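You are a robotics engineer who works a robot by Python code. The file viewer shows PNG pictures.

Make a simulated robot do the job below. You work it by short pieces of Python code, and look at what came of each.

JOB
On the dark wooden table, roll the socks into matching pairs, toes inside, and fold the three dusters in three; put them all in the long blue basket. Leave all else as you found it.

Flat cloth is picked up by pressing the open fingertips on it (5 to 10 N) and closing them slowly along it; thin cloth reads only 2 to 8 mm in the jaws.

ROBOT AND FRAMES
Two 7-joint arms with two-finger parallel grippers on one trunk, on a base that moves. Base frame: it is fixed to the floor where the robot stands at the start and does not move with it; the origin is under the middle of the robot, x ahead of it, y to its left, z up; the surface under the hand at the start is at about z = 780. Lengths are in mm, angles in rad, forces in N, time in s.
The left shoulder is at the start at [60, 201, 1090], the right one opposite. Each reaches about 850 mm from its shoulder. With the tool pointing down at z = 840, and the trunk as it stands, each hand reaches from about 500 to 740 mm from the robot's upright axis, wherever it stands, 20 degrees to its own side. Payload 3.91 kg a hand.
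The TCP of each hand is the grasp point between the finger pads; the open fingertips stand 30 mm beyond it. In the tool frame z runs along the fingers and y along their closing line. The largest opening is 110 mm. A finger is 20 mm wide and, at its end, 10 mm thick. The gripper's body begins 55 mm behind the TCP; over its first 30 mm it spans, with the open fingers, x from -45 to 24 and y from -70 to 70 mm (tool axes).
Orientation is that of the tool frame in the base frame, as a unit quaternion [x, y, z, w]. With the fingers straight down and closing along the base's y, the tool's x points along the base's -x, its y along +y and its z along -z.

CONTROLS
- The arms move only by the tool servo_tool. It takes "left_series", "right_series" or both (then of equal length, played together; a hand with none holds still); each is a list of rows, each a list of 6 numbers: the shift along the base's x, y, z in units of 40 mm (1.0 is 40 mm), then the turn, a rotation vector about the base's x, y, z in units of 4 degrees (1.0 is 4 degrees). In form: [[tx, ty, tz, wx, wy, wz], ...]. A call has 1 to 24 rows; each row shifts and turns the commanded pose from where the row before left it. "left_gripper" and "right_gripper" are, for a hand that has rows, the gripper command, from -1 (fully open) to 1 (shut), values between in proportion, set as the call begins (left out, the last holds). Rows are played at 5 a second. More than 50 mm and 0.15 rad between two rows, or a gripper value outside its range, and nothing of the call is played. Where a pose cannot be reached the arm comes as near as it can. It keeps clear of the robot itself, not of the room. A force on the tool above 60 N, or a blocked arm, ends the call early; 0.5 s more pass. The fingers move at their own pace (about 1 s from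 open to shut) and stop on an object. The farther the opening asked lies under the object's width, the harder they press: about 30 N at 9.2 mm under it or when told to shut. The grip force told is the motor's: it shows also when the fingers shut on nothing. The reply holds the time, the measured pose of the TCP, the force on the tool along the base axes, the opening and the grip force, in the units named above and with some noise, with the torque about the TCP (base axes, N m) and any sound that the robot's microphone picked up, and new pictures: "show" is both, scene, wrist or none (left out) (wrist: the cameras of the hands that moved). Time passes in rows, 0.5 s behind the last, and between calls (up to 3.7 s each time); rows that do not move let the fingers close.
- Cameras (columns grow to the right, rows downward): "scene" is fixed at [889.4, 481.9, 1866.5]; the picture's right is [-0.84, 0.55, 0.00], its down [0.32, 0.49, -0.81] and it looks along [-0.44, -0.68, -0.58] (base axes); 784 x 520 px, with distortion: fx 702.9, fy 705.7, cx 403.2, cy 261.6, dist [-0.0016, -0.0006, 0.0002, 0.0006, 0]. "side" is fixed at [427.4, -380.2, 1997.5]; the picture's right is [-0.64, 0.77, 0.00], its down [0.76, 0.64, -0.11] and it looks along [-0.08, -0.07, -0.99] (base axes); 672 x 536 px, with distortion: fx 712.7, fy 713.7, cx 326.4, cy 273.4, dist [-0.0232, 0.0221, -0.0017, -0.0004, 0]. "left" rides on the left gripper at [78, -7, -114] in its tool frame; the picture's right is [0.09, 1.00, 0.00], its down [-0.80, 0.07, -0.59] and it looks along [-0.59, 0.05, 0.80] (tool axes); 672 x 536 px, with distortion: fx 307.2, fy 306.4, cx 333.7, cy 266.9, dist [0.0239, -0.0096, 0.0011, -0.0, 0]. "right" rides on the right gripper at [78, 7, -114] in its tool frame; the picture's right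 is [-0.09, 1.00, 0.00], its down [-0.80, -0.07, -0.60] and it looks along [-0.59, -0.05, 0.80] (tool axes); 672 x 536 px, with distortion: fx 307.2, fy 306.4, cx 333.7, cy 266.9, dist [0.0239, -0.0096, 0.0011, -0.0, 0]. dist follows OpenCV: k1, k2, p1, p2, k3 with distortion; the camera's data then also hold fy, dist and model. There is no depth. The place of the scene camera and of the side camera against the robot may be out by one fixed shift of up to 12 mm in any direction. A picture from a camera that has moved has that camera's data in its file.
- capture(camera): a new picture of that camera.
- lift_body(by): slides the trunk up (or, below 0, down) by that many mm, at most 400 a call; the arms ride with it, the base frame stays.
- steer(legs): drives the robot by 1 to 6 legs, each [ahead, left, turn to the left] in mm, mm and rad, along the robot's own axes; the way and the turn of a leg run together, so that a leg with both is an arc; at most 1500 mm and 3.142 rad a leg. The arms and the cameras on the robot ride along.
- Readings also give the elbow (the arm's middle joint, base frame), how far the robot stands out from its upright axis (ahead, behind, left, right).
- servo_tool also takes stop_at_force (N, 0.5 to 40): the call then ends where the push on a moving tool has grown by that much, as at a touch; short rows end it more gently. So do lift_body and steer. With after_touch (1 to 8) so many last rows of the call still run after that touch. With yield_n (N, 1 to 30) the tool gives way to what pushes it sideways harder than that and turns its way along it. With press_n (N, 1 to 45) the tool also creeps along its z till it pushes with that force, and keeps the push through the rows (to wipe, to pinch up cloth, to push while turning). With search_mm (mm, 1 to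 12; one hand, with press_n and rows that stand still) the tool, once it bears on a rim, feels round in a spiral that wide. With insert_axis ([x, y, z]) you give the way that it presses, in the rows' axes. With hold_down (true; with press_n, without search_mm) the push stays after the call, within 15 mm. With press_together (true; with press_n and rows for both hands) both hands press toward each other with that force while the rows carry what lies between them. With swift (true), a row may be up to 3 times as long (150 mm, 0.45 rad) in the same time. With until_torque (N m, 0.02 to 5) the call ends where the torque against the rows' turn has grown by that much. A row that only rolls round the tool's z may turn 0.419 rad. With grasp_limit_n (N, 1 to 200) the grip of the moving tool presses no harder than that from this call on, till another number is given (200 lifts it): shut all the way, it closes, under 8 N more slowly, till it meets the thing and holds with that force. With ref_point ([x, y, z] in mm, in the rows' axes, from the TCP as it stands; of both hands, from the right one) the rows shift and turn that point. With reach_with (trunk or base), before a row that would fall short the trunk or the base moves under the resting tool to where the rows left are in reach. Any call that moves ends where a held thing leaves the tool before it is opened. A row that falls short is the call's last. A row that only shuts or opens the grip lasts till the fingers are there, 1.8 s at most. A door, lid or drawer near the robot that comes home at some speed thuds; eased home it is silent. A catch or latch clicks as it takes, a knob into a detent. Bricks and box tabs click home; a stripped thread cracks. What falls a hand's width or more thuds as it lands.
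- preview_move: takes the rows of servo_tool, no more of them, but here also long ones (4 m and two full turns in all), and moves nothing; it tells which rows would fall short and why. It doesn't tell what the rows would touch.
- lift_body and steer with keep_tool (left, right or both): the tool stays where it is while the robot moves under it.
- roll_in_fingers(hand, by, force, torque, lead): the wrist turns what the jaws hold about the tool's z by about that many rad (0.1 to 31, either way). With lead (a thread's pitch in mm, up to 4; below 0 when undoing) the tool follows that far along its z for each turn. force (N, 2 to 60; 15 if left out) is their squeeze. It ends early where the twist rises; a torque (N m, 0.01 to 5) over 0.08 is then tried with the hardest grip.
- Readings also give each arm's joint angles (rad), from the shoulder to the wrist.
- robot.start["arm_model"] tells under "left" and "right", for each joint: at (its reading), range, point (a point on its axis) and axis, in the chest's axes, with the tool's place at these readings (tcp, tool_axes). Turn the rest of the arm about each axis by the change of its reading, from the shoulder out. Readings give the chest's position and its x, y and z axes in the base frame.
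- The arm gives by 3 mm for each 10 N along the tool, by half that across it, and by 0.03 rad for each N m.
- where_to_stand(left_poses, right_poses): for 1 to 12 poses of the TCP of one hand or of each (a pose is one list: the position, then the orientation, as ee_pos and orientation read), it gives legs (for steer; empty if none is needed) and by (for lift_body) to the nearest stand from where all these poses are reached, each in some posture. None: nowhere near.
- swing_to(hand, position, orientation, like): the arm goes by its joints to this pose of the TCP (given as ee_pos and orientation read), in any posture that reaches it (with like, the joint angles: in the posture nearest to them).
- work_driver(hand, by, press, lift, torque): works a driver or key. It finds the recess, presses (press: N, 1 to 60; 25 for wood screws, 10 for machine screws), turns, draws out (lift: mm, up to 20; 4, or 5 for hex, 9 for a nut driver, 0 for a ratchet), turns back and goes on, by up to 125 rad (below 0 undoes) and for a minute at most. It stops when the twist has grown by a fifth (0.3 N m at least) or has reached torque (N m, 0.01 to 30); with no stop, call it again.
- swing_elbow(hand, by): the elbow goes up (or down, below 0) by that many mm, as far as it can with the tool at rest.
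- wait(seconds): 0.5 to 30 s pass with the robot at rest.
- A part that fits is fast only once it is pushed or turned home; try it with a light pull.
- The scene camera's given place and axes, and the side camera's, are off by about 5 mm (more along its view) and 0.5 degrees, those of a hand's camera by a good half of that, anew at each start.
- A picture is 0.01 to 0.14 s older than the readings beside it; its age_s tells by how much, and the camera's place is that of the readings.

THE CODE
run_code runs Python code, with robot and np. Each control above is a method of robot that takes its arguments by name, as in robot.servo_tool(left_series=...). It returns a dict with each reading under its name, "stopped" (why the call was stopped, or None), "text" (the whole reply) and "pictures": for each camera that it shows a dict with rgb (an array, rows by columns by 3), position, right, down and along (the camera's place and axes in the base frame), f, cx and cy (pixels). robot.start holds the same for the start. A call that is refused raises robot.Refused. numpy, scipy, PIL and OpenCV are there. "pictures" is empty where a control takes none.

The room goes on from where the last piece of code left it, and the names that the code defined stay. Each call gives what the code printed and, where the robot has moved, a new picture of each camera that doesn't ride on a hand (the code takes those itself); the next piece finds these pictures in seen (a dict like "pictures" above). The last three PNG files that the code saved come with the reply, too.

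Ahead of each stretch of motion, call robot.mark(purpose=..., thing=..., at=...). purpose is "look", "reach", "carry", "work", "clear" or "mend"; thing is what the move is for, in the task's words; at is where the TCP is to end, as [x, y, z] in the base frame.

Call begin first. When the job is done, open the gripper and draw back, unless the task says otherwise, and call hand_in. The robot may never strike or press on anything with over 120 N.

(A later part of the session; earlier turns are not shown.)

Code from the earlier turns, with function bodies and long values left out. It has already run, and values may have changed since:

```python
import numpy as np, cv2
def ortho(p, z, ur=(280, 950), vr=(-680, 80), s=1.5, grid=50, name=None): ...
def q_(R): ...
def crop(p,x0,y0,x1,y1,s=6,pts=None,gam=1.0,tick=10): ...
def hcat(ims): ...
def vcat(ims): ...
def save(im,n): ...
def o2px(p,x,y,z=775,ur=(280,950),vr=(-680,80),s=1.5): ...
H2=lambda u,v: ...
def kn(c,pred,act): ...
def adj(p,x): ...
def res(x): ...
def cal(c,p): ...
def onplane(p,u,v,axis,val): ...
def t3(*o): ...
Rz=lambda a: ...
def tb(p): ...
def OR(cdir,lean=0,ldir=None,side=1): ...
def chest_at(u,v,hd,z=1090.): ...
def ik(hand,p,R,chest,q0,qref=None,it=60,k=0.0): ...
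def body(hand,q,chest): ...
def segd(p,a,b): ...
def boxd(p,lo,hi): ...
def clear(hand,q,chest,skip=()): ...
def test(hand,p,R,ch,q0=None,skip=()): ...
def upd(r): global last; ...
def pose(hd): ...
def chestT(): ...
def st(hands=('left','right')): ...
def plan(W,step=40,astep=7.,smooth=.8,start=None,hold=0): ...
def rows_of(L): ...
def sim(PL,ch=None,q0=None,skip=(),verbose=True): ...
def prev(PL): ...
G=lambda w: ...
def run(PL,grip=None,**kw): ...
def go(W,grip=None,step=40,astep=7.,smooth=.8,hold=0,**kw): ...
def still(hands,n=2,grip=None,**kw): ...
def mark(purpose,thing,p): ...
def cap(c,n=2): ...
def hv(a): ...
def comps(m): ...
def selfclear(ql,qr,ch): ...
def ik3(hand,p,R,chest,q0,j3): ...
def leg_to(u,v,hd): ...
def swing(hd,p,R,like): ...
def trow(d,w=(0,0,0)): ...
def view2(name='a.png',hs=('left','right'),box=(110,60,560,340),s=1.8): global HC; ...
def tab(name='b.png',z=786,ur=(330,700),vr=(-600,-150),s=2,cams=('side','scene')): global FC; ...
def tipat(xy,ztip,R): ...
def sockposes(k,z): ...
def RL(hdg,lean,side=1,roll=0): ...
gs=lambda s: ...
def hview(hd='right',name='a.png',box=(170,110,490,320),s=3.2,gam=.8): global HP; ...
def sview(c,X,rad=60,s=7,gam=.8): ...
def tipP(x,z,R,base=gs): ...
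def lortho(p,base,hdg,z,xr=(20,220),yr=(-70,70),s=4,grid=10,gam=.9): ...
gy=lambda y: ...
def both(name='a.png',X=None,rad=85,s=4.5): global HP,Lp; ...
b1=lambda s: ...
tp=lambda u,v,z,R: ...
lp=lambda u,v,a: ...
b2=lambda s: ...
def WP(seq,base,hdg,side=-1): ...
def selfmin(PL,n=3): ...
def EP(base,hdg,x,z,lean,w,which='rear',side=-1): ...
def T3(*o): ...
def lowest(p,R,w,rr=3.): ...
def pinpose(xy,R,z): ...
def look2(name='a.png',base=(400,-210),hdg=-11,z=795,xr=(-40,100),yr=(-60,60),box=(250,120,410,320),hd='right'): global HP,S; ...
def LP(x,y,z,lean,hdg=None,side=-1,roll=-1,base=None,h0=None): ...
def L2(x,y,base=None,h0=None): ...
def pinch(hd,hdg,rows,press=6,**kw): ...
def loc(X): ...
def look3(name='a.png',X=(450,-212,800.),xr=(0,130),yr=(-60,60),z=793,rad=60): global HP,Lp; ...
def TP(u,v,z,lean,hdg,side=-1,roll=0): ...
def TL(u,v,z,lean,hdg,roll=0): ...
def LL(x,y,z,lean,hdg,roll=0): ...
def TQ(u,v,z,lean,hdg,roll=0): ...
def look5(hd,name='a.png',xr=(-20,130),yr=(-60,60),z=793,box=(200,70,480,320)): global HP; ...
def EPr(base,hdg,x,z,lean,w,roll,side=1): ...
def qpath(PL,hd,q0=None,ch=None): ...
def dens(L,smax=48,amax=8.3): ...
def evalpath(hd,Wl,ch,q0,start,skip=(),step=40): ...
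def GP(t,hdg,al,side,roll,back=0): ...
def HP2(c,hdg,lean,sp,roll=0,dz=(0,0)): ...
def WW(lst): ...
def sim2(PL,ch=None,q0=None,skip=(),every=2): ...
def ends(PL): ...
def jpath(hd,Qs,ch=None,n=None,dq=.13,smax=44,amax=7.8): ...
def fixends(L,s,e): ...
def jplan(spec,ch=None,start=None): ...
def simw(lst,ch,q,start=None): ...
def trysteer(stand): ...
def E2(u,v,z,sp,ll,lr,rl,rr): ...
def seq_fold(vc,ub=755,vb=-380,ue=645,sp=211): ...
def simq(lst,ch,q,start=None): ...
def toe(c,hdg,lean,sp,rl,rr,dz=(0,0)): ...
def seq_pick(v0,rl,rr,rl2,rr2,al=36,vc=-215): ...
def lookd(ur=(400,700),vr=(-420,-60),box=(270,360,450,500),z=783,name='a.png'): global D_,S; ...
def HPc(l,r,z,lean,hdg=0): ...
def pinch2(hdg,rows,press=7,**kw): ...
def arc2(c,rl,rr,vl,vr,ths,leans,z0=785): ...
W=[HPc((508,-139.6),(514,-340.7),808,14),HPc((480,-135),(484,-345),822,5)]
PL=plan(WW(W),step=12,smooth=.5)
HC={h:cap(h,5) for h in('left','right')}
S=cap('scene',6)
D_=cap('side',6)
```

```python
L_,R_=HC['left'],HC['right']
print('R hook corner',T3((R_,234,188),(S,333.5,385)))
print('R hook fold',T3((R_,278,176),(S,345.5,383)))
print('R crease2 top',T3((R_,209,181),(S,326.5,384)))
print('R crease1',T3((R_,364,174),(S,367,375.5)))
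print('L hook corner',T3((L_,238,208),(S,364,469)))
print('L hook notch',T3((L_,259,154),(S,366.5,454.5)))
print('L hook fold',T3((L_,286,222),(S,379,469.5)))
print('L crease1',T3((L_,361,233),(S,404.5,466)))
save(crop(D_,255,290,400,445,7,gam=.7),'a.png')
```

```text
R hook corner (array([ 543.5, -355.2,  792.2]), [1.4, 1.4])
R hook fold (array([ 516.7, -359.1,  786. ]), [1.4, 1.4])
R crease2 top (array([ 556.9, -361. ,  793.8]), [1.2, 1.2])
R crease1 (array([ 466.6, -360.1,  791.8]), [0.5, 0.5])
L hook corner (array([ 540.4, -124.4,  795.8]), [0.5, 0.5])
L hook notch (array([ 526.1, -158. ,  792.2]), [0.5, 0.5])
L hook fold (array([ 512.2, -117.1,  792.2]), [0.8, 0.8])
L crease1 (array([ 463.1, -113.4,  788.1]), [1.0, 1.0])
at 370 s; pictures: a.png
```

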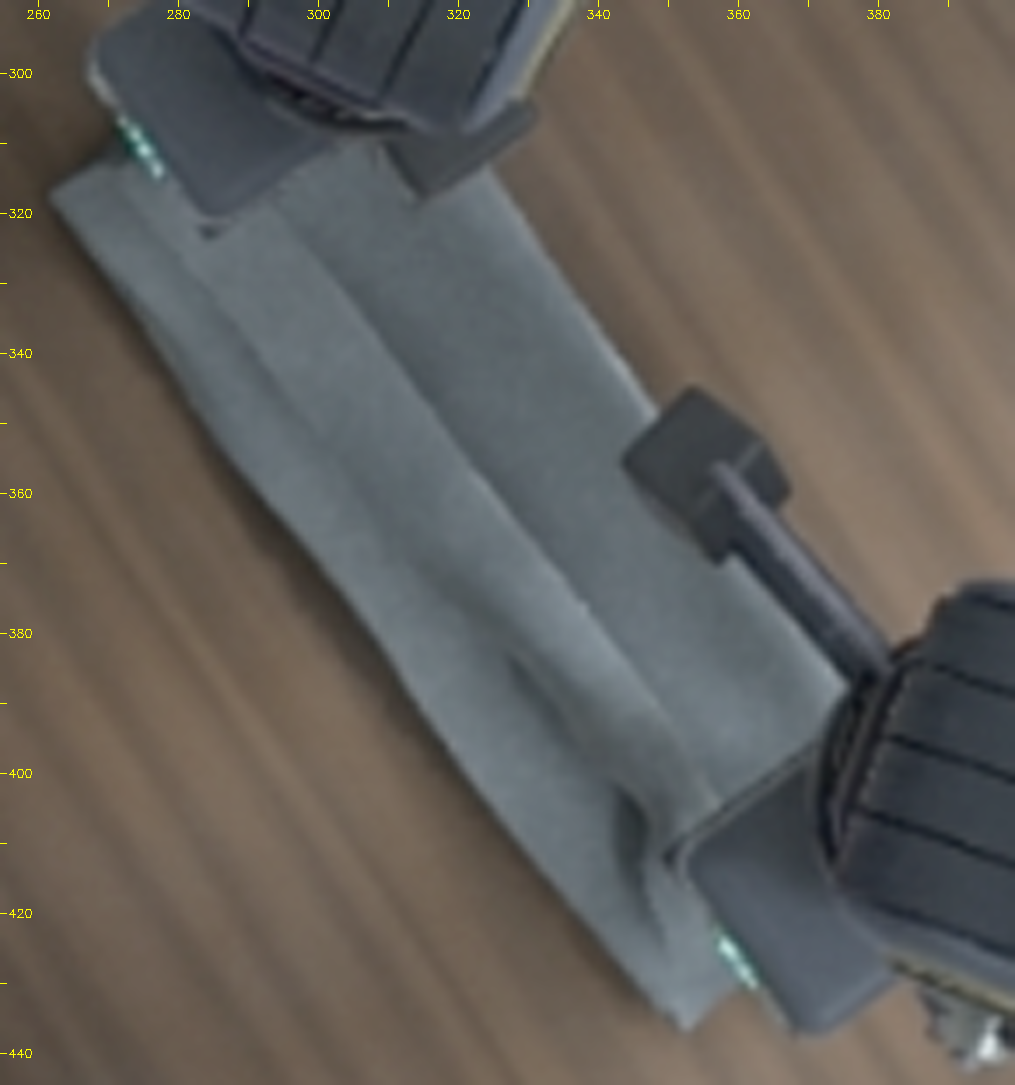

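```python
W=[HPc((525,-150),(530,-328),812,0),HPc((541,-156),(546,-321),800,-3),HPc((541,-156),(546,-321),788,-3)]
PL=plan(WW(W),step=[18,14,8],smooth=.5);sim2(PL)
mark('mend','grey duster',PL['right'][-1][0])
run(PL,{'left':0,'right':0});still(['left','right'],4,press_n=4.5);st()
view2('b.png',box=(220,100,480,310),s=3)
```

```text
l 8 rows err 0 mg 0.43 clr (89, 'grip', 'table', 8) dqmax 0.08 q [-0.3   0.91  0.22  1.49 -0.55  1.03  2.38] elb [ 377.   39. 1191.]
  r 8 rows err 0 mg 0.66 clr (51, 'elbow', 'grail', 6) dqmax 0.07 q [-0.17  0.71 -0.06  1.65 -0.39  0.92 -1.18] elb [ 339. -415. 1224.]
  self (18, 'cam', 'wrist', 6)
l p [ 542.1 -155.6  814. ] z [-0.05  0.   -1.  ] y [-1.    0.    0.05] w 0.0 gf 22.8 F [ 0.3 -0.1  4.4] q [-0.291, 0.913, 0.222, 1.506, -0.559, 1.021, 2.391] elb [ 377.   39. 1192.] (86, 'grip', 'table')
r p [ 548.  -320.9  813.6] z [-0.05  0.   -1.  ] y [-1.    0.01  0.05] w 0.0 gf 21.4 F [0.3 0.1 4.7] q [-0.166, 0.719, -0.054, 1.651, -0.391, 0.908, -1.171] elb [ 340. -415. 1223.] (51, 'elbow', 'grail')
t 373.5 stopped None chest [  63. -161.  971.] []
at 373 s; pictures: scene, side, b.png
```

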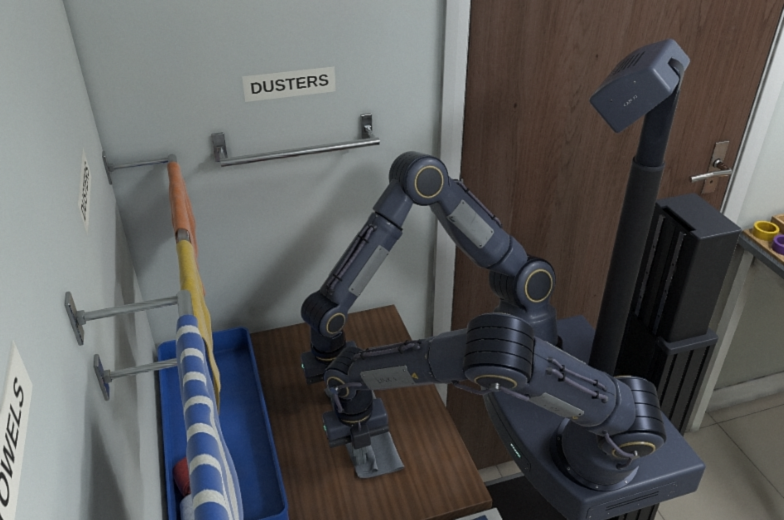

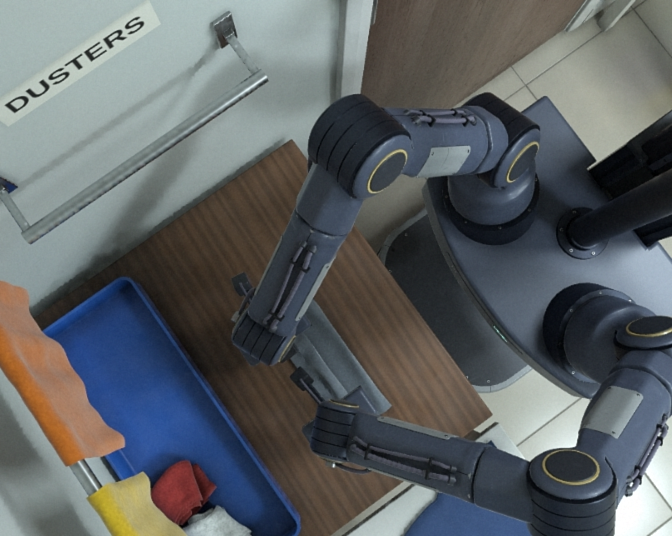

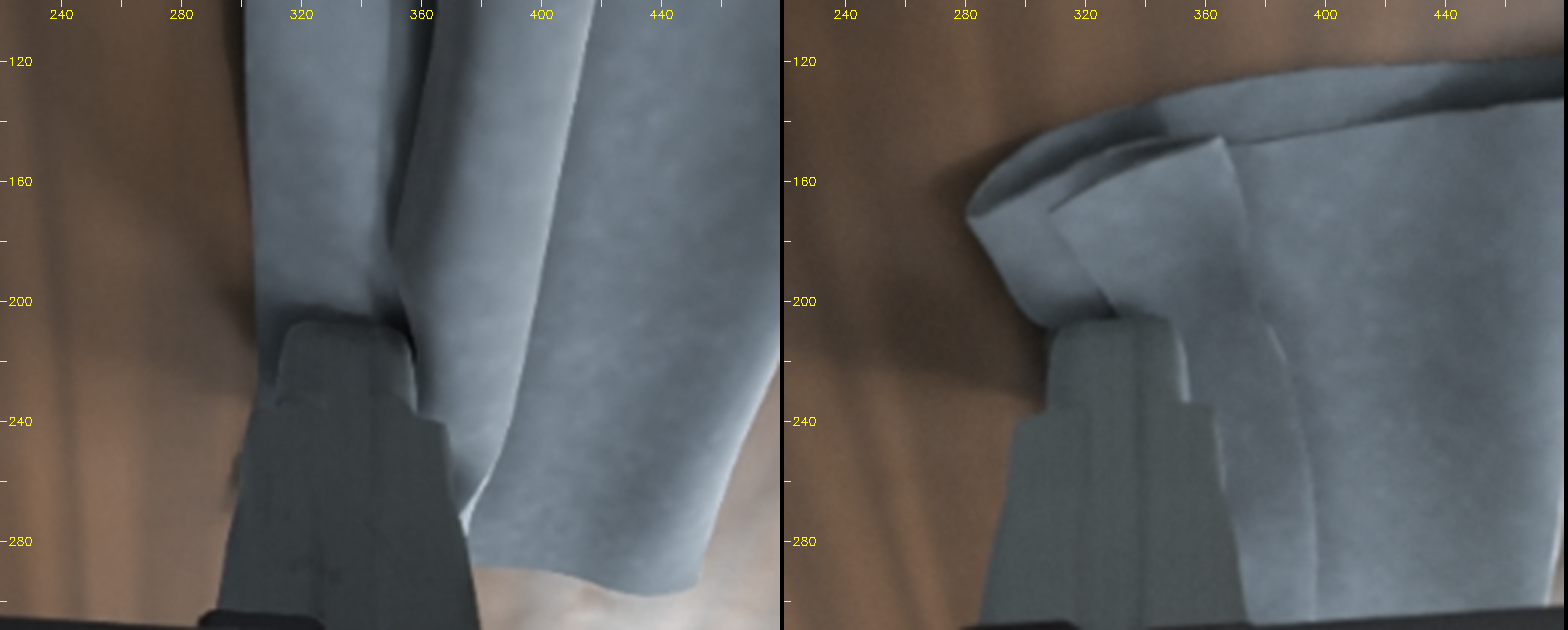

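```python
def spread(hdg,w,rows,rot=None,**kw):
    a={}
    for hd,h_ in hdg.items():
        a[hd+'_series']=[trow(d*hv(h_),np.zeros(3) if rot is None else rot/len(rows)) for d in rows];a[hd+'_gripper']=G(w)
    return upd(robot.servo_tool(**a,**kw))
spread({'left':180,'right':180},26,[7,6,0]);st()
view2('b.png',box=(200,80,500,310),s=2.7)
```

```text
l p [ 529.6 -155.8  814.3] z [-0.04  0.   -1.  ] y [-1.    0.    0.04] w 26.2 gf 0.0 F [ 1.1 -1.2  4.8] q [-0.304, 0.888, 0.218, 1.559, -0.56, 0.993, 2.416] elb [ 371.   39. 1198.] (87, 'grip', 'table')
r p [ 535.6 -321.   814. ] z [-0.05 -0.   -1.  ] y [-1.    0.01  0.05] w 25.7 gf 0.0 F [-1.5  1.1  6. ] q [-0.173, 0.693, -0.056, 1.702, -0.398, 0.887, -1.155] elb [ 333. -417. 1228.] (51, 'elbow', 'grail')
t 374.2 stopped None chest [  62. -161.  971.] []
at 374 s; pictures: scene, side, b.png
```

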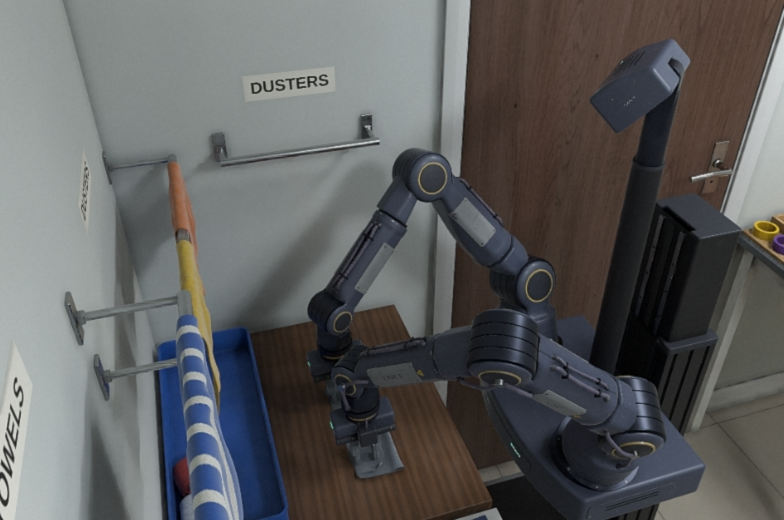

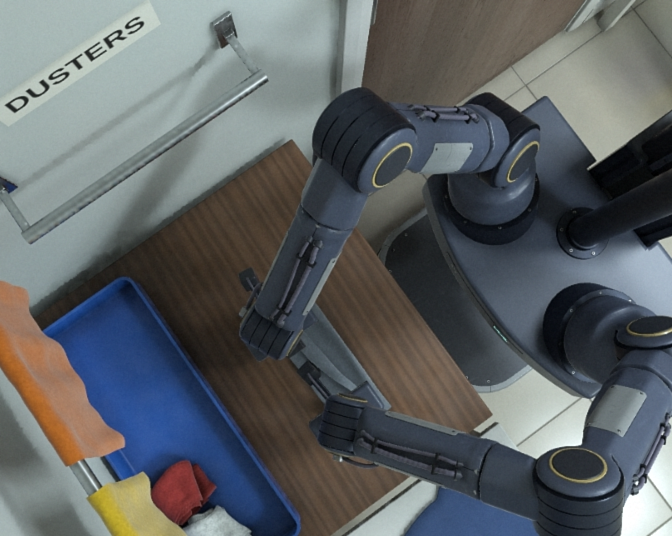

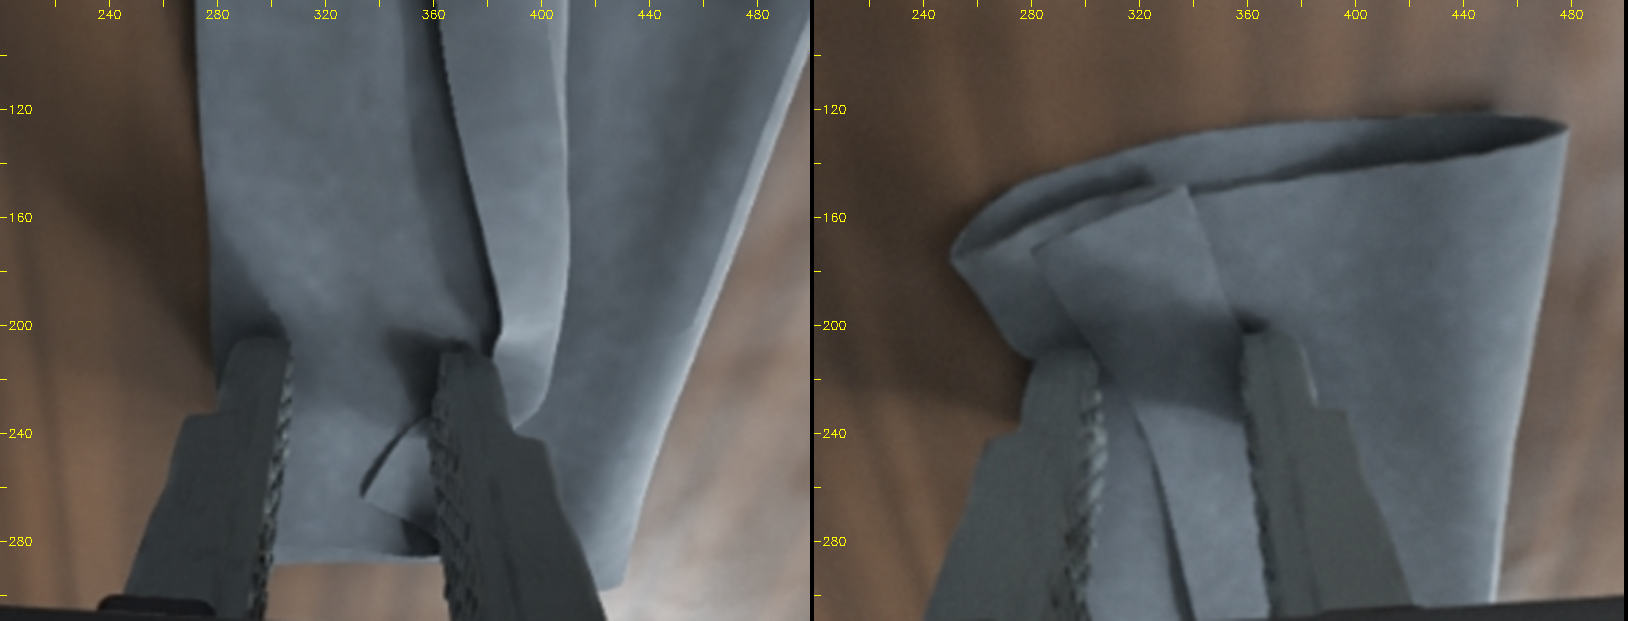

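```python
spread({'left':180},66,[8,8,4,0],rot=np.array([0,-1.5,0]));st()
view2('b.png',box=(170,0,520,310),s=2.2);lookd()
```

```text
l p [ 509.4 -155.5  812.9] z [-0.03  0.01 -1.  ] y [-1.    0.    0.03] w 66.0 gf 0.1 F [ 0.8 -0.6  2. ] q [-0.332, 0.852, 0.202, 1.649, -0.572, 0.937, 2.468] elb [ 362.   39. 1209.] (85, 'grip', 'table')
r p [ 535.5 -321.   814. ] z [-0.05 -0.   -1.  ] y [-1.    0.01  0.05] w 25.7 gf 0.0 F [-1.3  0.9  5.4] q [-0.173, 0.693, -0.056, 1.702, -0.398, 0.887, -1.155] elb [ 333. -417. 1228.] (51, 'elbow', 'grail')
t 375.6 stopped None chest [  62. -161.  971.] []
at 376 s; pictures: scene, side, b.png, a.png
```

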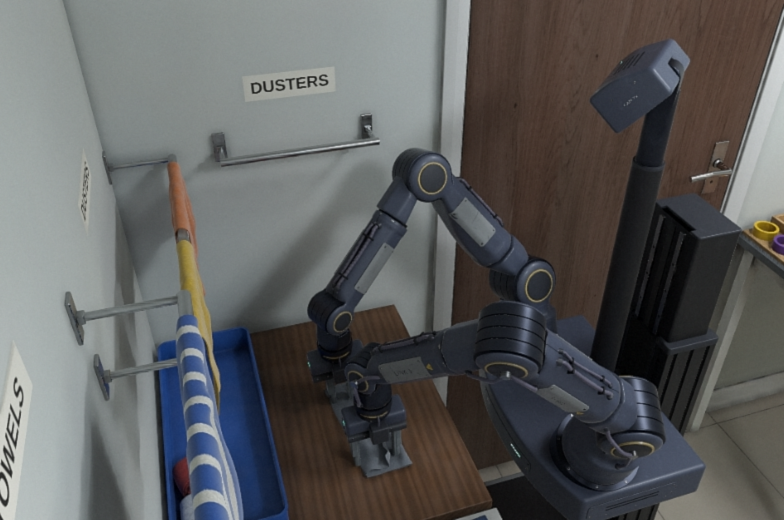

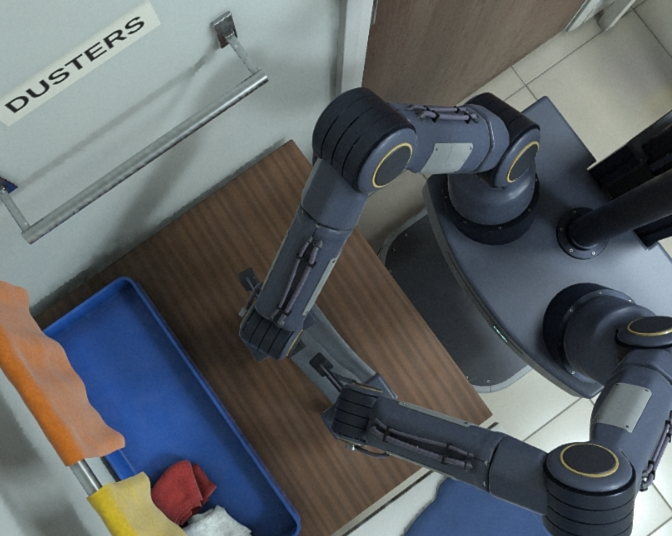

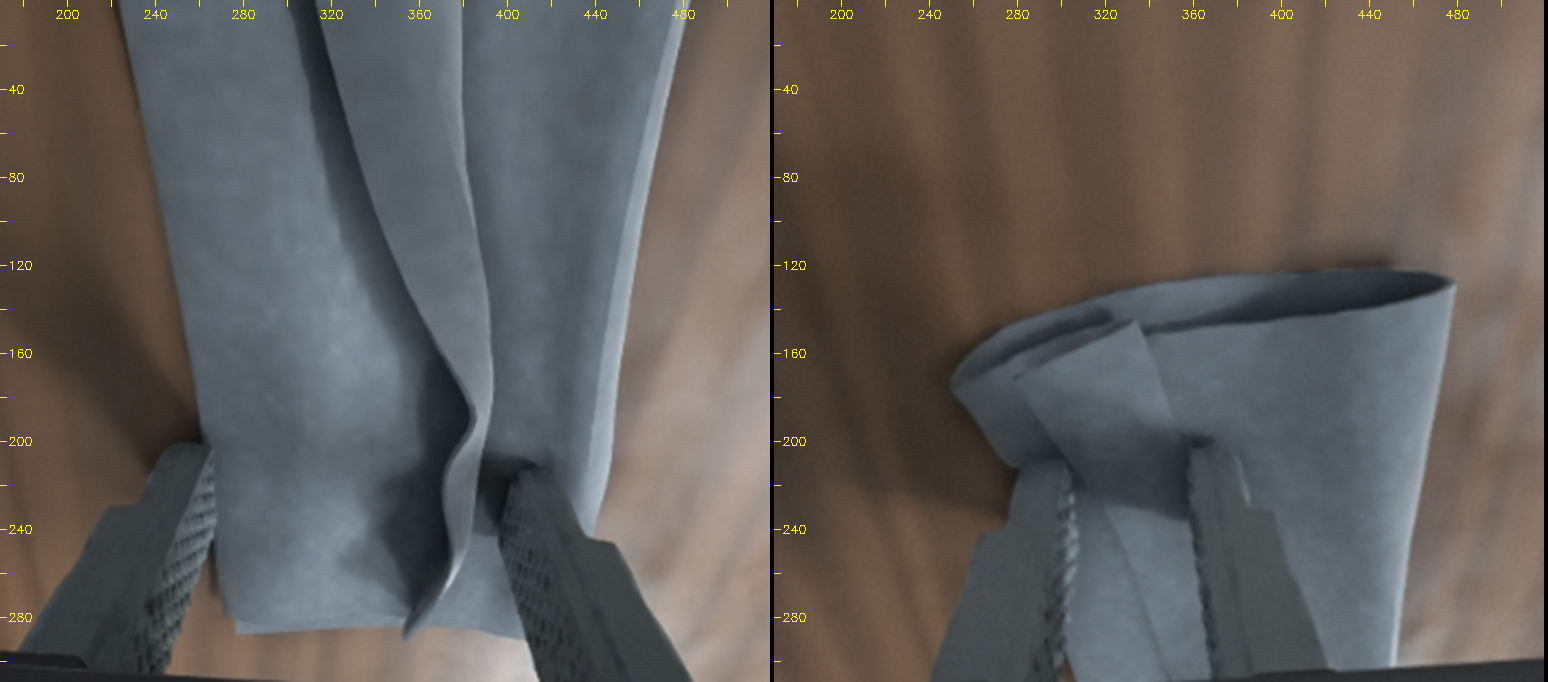

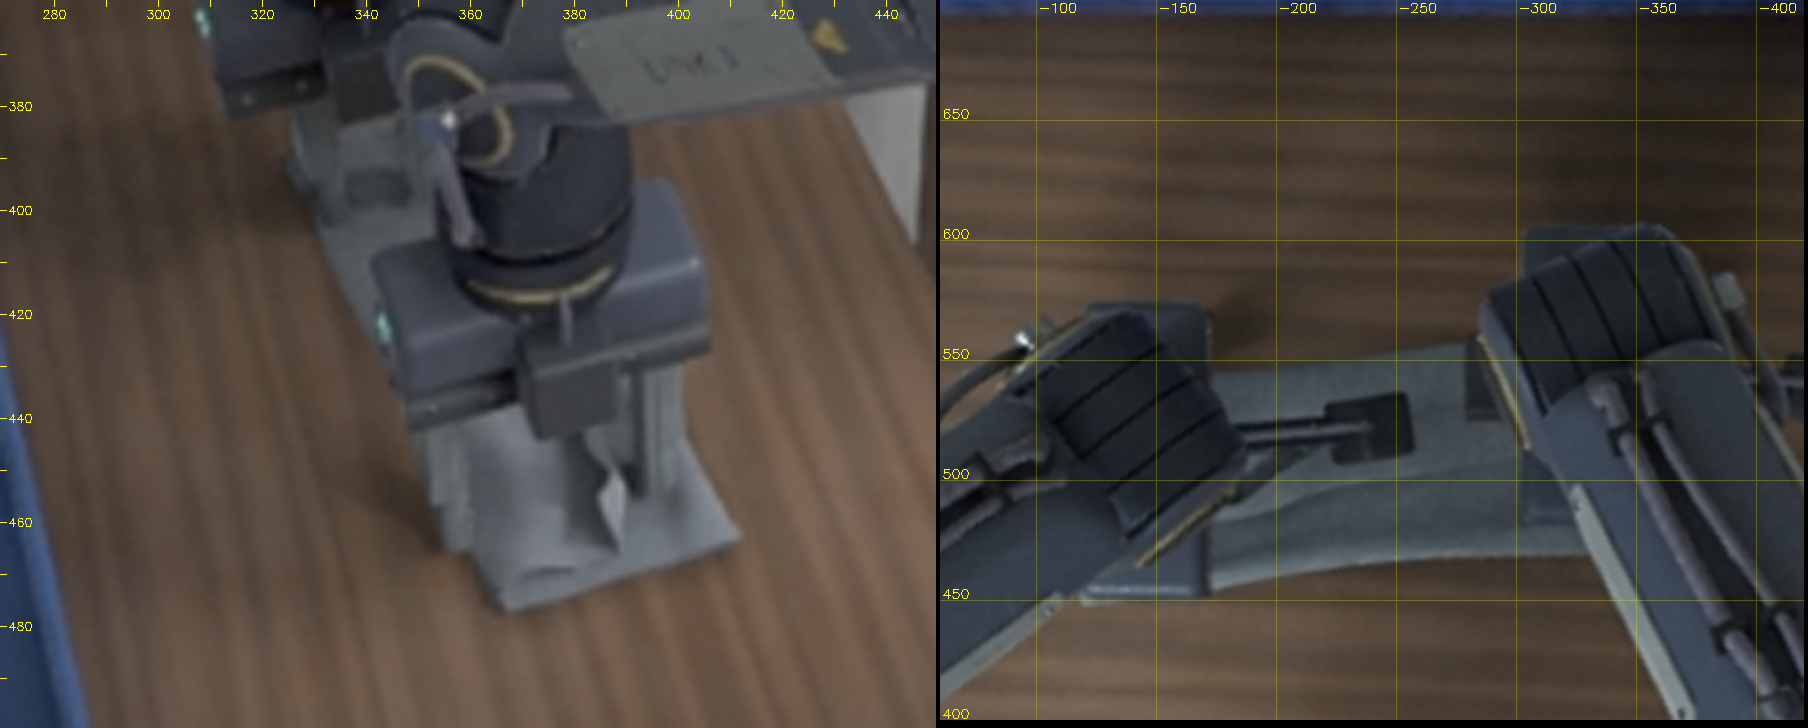

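```python
W={'left':[TP(509,-152,797,-2,0,-1),TP(485,-140,795,-2,0,-1),TP(447,-135,790,-2,0,-1),TP(446,-135,787,-2,0,-1)]}
PL=plan(W,step=[8,14,12,6],smooth=.4);sim2(PL)
mark('mend','grey duster',PL['left'][-1][0])
run(PL);still(['left'],4,press_n=6);st()
view2('b.png',box=(130,0,480,310),s=2.2);lookd()
```

```text
l 9 rows err 0 mg 0.45 clr (85, 'grip', 'table', 0) dqmax 0.05 q [-0.34  0.72  0.2   1.89 -0.58  0.84  2.55] elb [ 332.   57. 1235.]
  self (20, 'cam', 'wrist', 0)
l p [ 446.8 -134.9  814.2] z [-0.03 -0.   -1.  ] y [-1.    0.    0.03] w 66.0 gf 0.0 F [-0.7  0.2  6. ] q [-0.34, 0.721, 0.204, 1.908, -0.597, 0.82, 2.562] elb [ 331.   58. 1235.] (87, 'grip', 'table')
r p [ 535.4 -321.   814. ] z [-0.05 -0.   -1.  ] y [-1.    0.01  0.05] w 25.8 gf 0.1 F [-1.   0.9  5.4] q [-0.173, 0.693, -0.056, 1.702, -0.398, 0.887, -1.155] elb [ 333. -417. 1228.] (51, 'elbow', 'grail')
t 378.8 stopped None chest [  62. -161.  971.] []
at 379 s; pictures: scene, side, b.png, a.png
```

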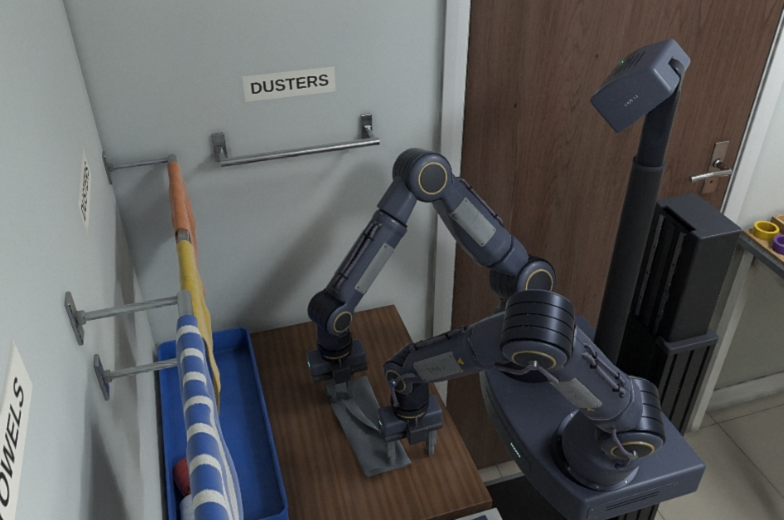

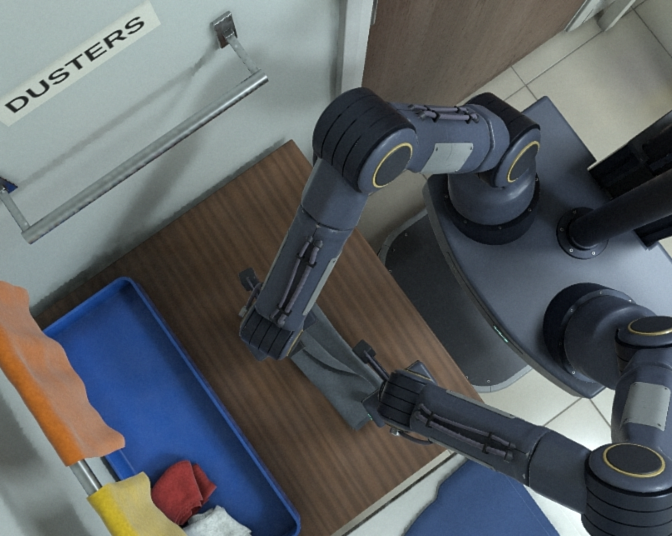

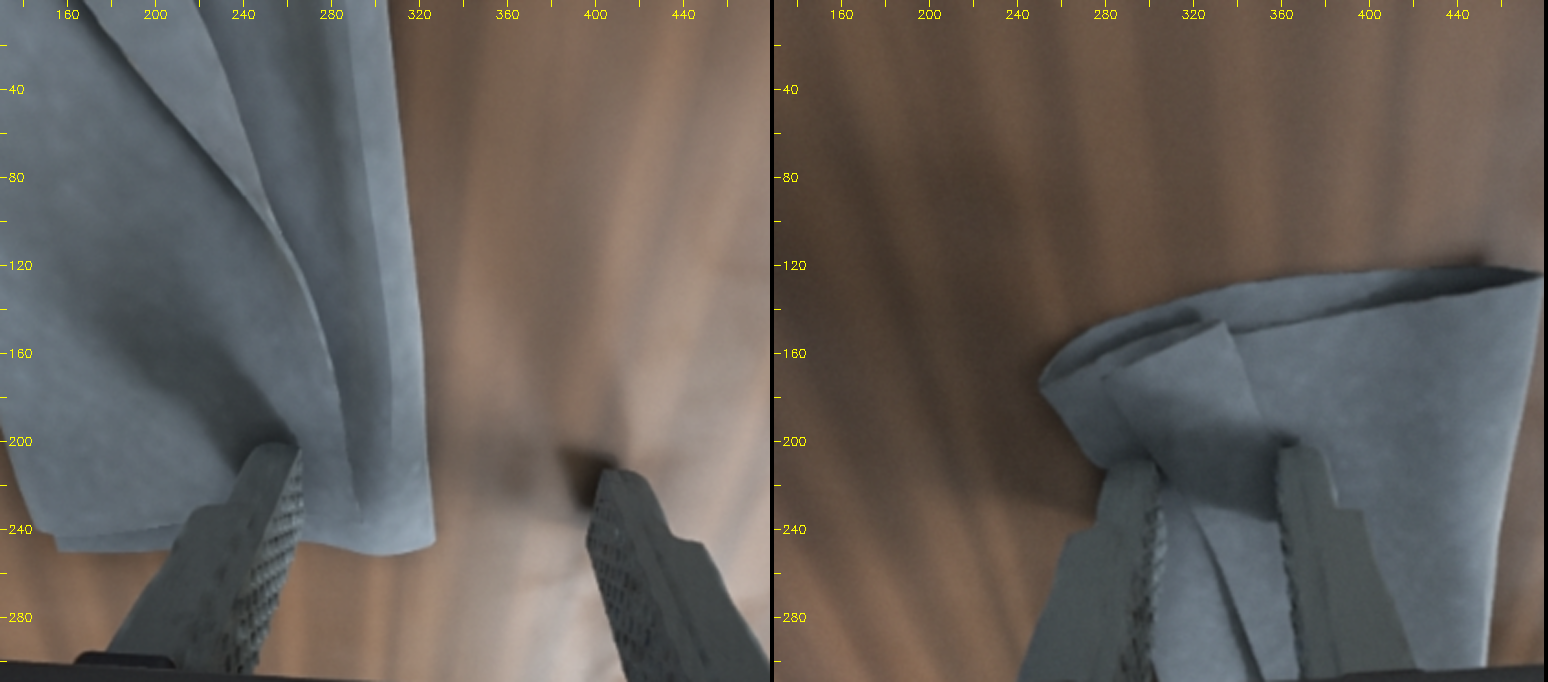

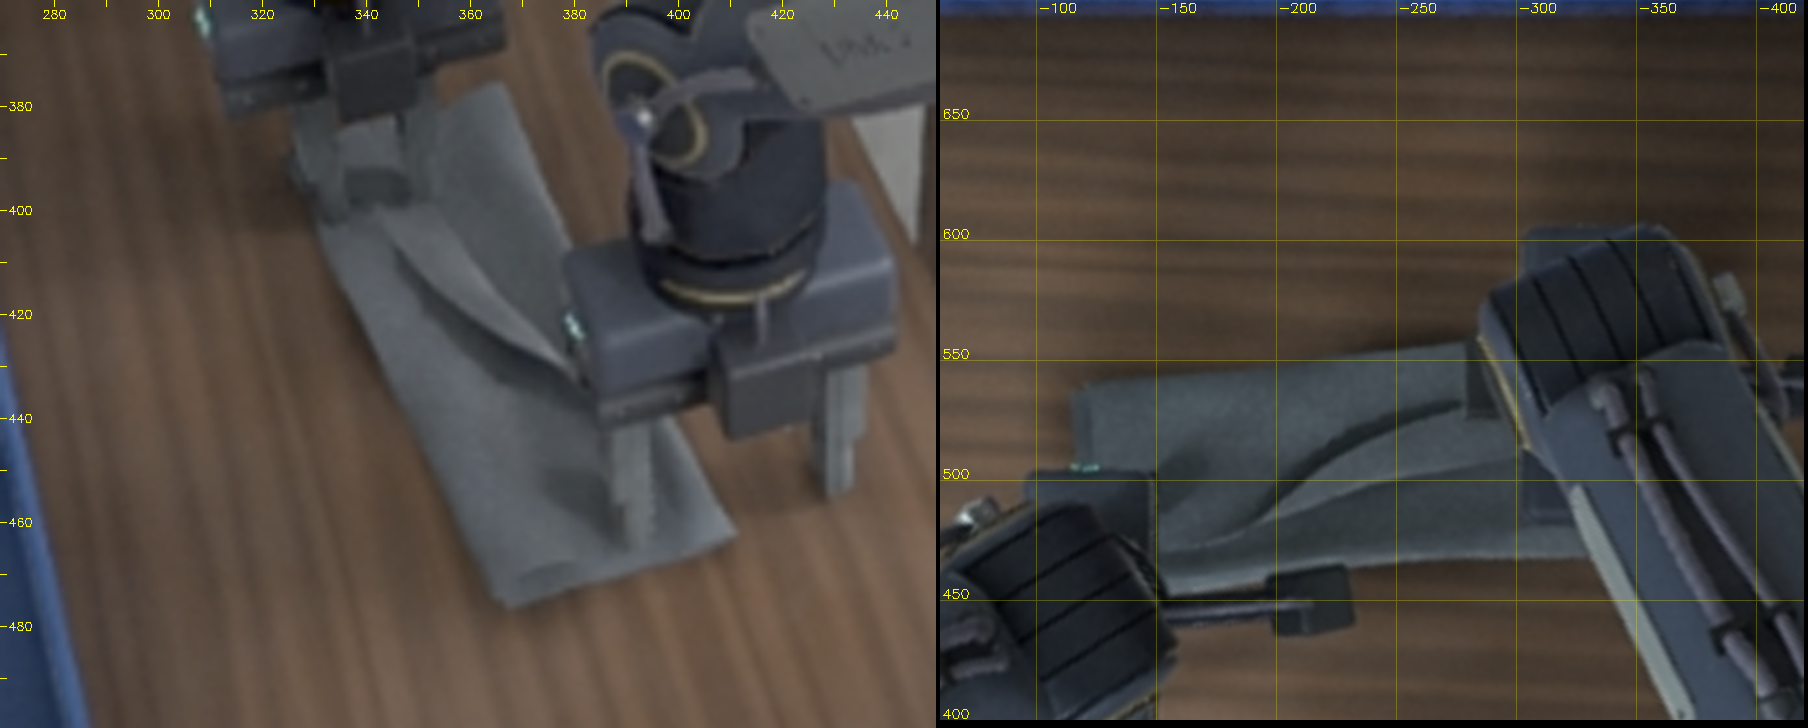

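```python
dz=1.5
W={'right':[TP(537,-318,803+dz,0,0,-1,-3),TP(538,-245,806+dz,0,0,-1,-21),TP(534,-232,792+dz,0,0,-1,-22),TP(503,-245,790.5+dz,0,0,-1,-21),TP(500,-295,788+dz,0,0,-1,-8),TP(502,-330,787+dz,0,0,-1,0),TP(503,-380,787+dz,0,0,-1,0)]}
PL=plan(W,step=[12,22,8,9,9,9,9],smooth=.4);sim2(PL,every=1)
k=len(plan({'right':W['right'][:1]},step=12,smooth=0)['right'])
print(k,len(PL['right']))
```

```text
r 26 rows err 0 mg 0.78 clr (22, 'elbow', 'grail', 6) dqmax 0.08 q [-0.09  0.55 -0.11  1.87 -0.43  0.77 -1.26] elb [ 296. -446. 1247.]
  self (28, 'cam', 'grip', 9)
3 27
at 379 s; pictures: none, as the robot has not moved
```

```python
mark('mend','grey duster',PL['right'][-1][0])
run({'right':PL['right'][:3]});run({'right':PL['right'][2:]},{'right':0});st()
view2('b.png',box=(130,0,520,340),s=2);lookd()
```

```text
l p [ 446.9 -135.1  814.2] z [-0.02 -0.   -1.  ] y [-1.    0.    0.02] w 66.0 gf 0.0 F [-0.8  0.4  5.9] q [-0.342, 0.719, 0.204, 1.909, -0.599, 0.82, 2.564] elb [ 331.   58. 1235.] (87, 'grip', 'table')
r p [ 502.4 -379.9  816.5] z [-0.01  0.01 -1.  ] y [-1.   -0.    0.01] w 0.0 gf 23.2 F [ 0.2  0.1 -0.7] q [-0.066, 0.548, -0.084, 1.874, -0.436, 0.773, -1.258] elb [ 296. -450. 1246.] (42, 'elbow', 'grail')
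t 384.8 stopped None chest [  62. -161.  971.] []
at 385 s; pictures: scene, side, b.png, a.png
```

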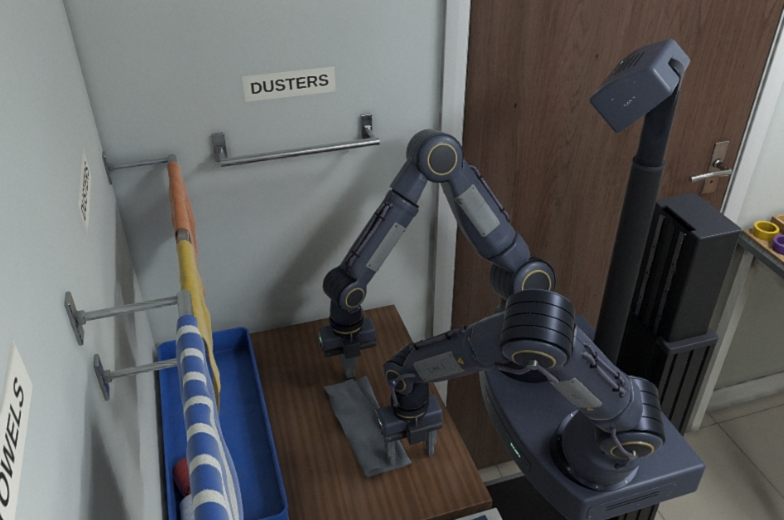

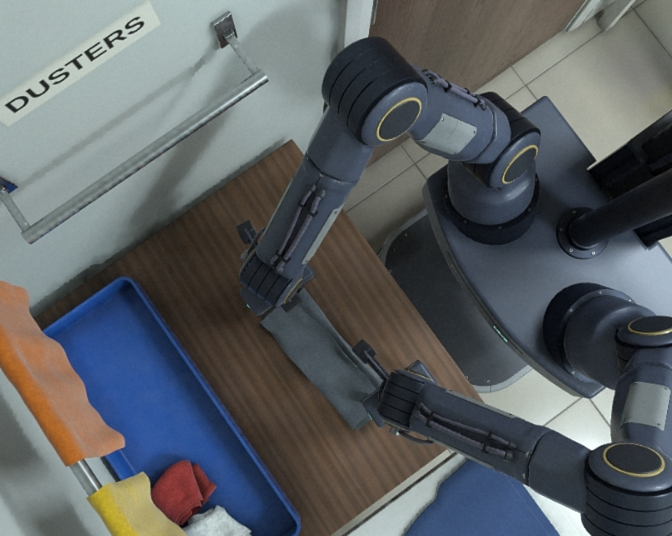

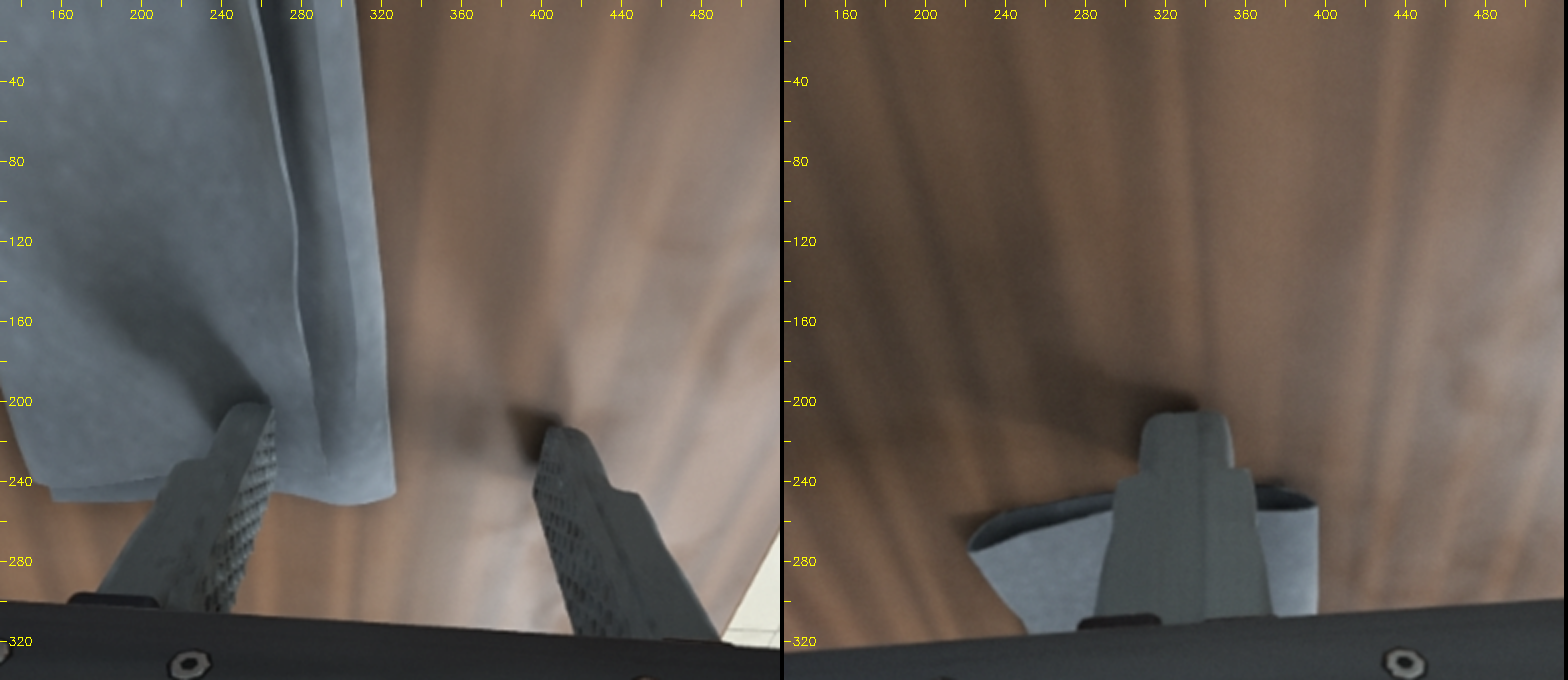

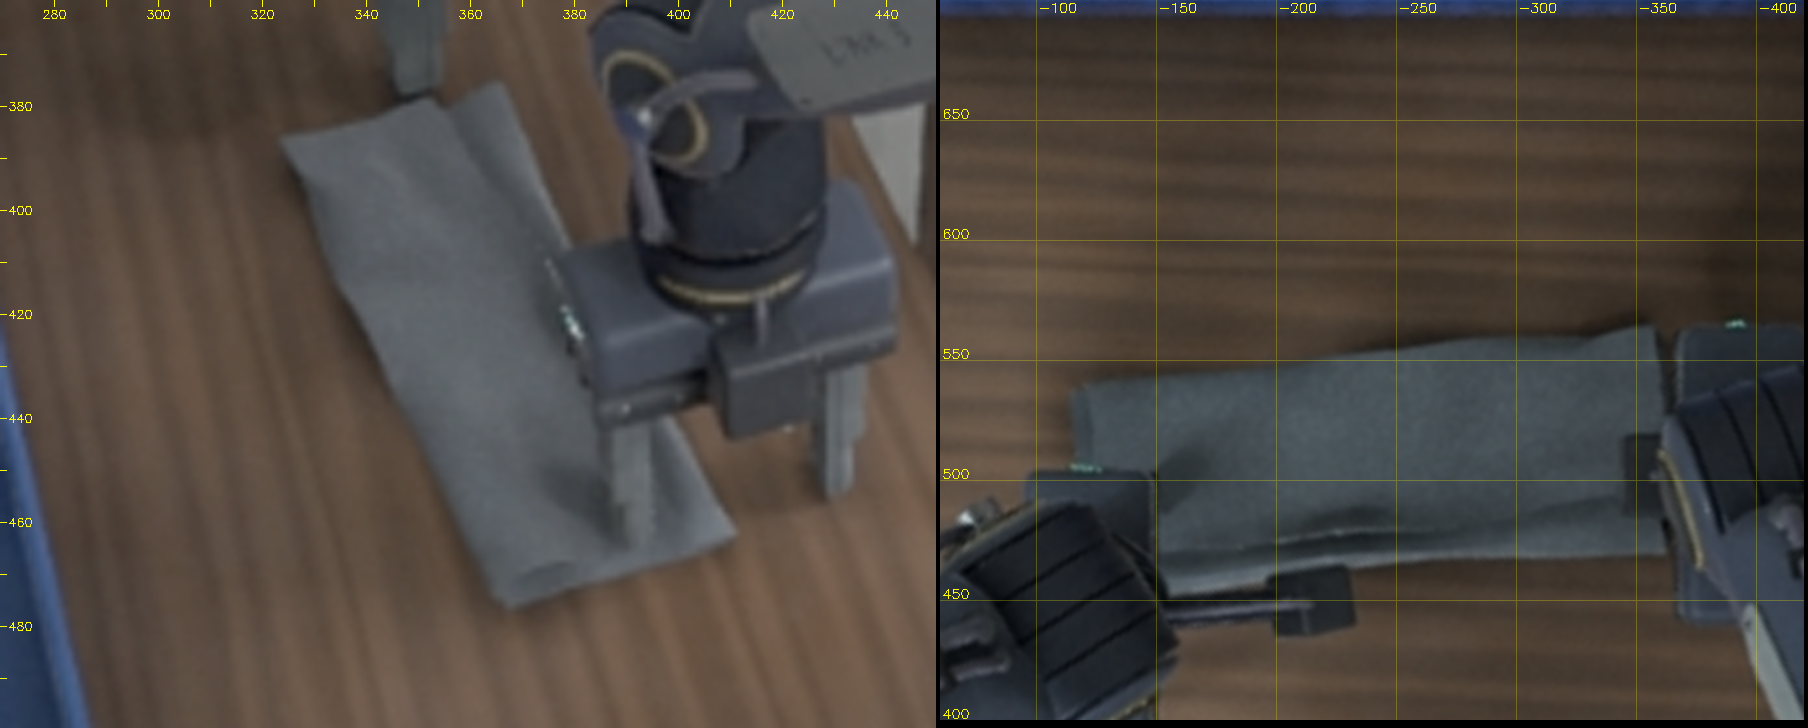

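```python
def EH(l,r,z,hdg,ll,lr,rl=0,rr=0): return {'left':TP(l[0],l[1],z,ll,hdg,-1,rl),'right':TP(r[0],r[1],z,lr,hdg,-1,rr)}
W=[{'left':TP(450,-135,806,0,-8,-1),'right':TP(504,-378,806,0,-8,-1)},EH((490,-131),(515,-348),812,-75,3,-3),EH((497,-131),(515,-343),801,-85,4,-4)]
PL=plan(WW(W),step=15,astep=8,smooth=.6);sim2(PL);
mark('reach','grey duster',PL['right'][-1][0])
run({h:L[:3] for h,L in PL.items()});run({h:L[2:] for h,L in PL.items()},{'left':46,'right':46});st()
HC={h:cap(h,4) for h in('left','right')}
save(hcat([crop(HC[h],200,100,470,320,3,gam=.8,tick=20) for h in HC]),'a.png')
save(hcat([ortho(HC['left'],786,(440,580),(-200,-80),5,10),ortho(HC['right'],786,(440,580),(-400,-280),5,10)]),'b.png')
```

```text
l 13 rows err 0 mg 0.44 clr (86, 'grip', 'table', 0) dqmax 0.13 q [-0.02  0.79  0.55  1.78 -0.8   0.97  1.11] elb [ 362.  117. 1196.]
  r 13 rows err 0 mg 0.78 clr (42, 'elbow', 'grail', 0) dqmax 0.12 q [-0.34  0.59 -0.37  1.81 -0.11  0.78  0.02] elb [ 299. -398. 1256.]
  self (88, 'grip', 'grip', 13)
l p [ 496.4 -128.8  828.9] z [ 0.   -0.06 -1.  ] y [-0.09  0.99 -0.06] w 46.1 gf 0.2 F [0.1 0.  0.4] q [-0.028, 0.794, 0.545, 1.778, -0.805, 0.974, 1.122] elb [ 362.  115. 1196.] (100, 'grip', 'table')
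r p [ 516.  -345.   830.5] z [-0.01  0.06 -1.  ] y [-0.08  0.99  0.06] w 46.6 gf 0.2 F [ 0.2  0.3 -0.9] q [-0.365, 0.599, -0.394, 1.815, -0.096, 0.785, 0.017] elb [ 298. -394. 1257.] (85, 'elbow', 'grail')
t 388.2 stopped None chest [  63. -161.  971.] []
at 388 s; pictures: scene, side, a.png, b.png
```

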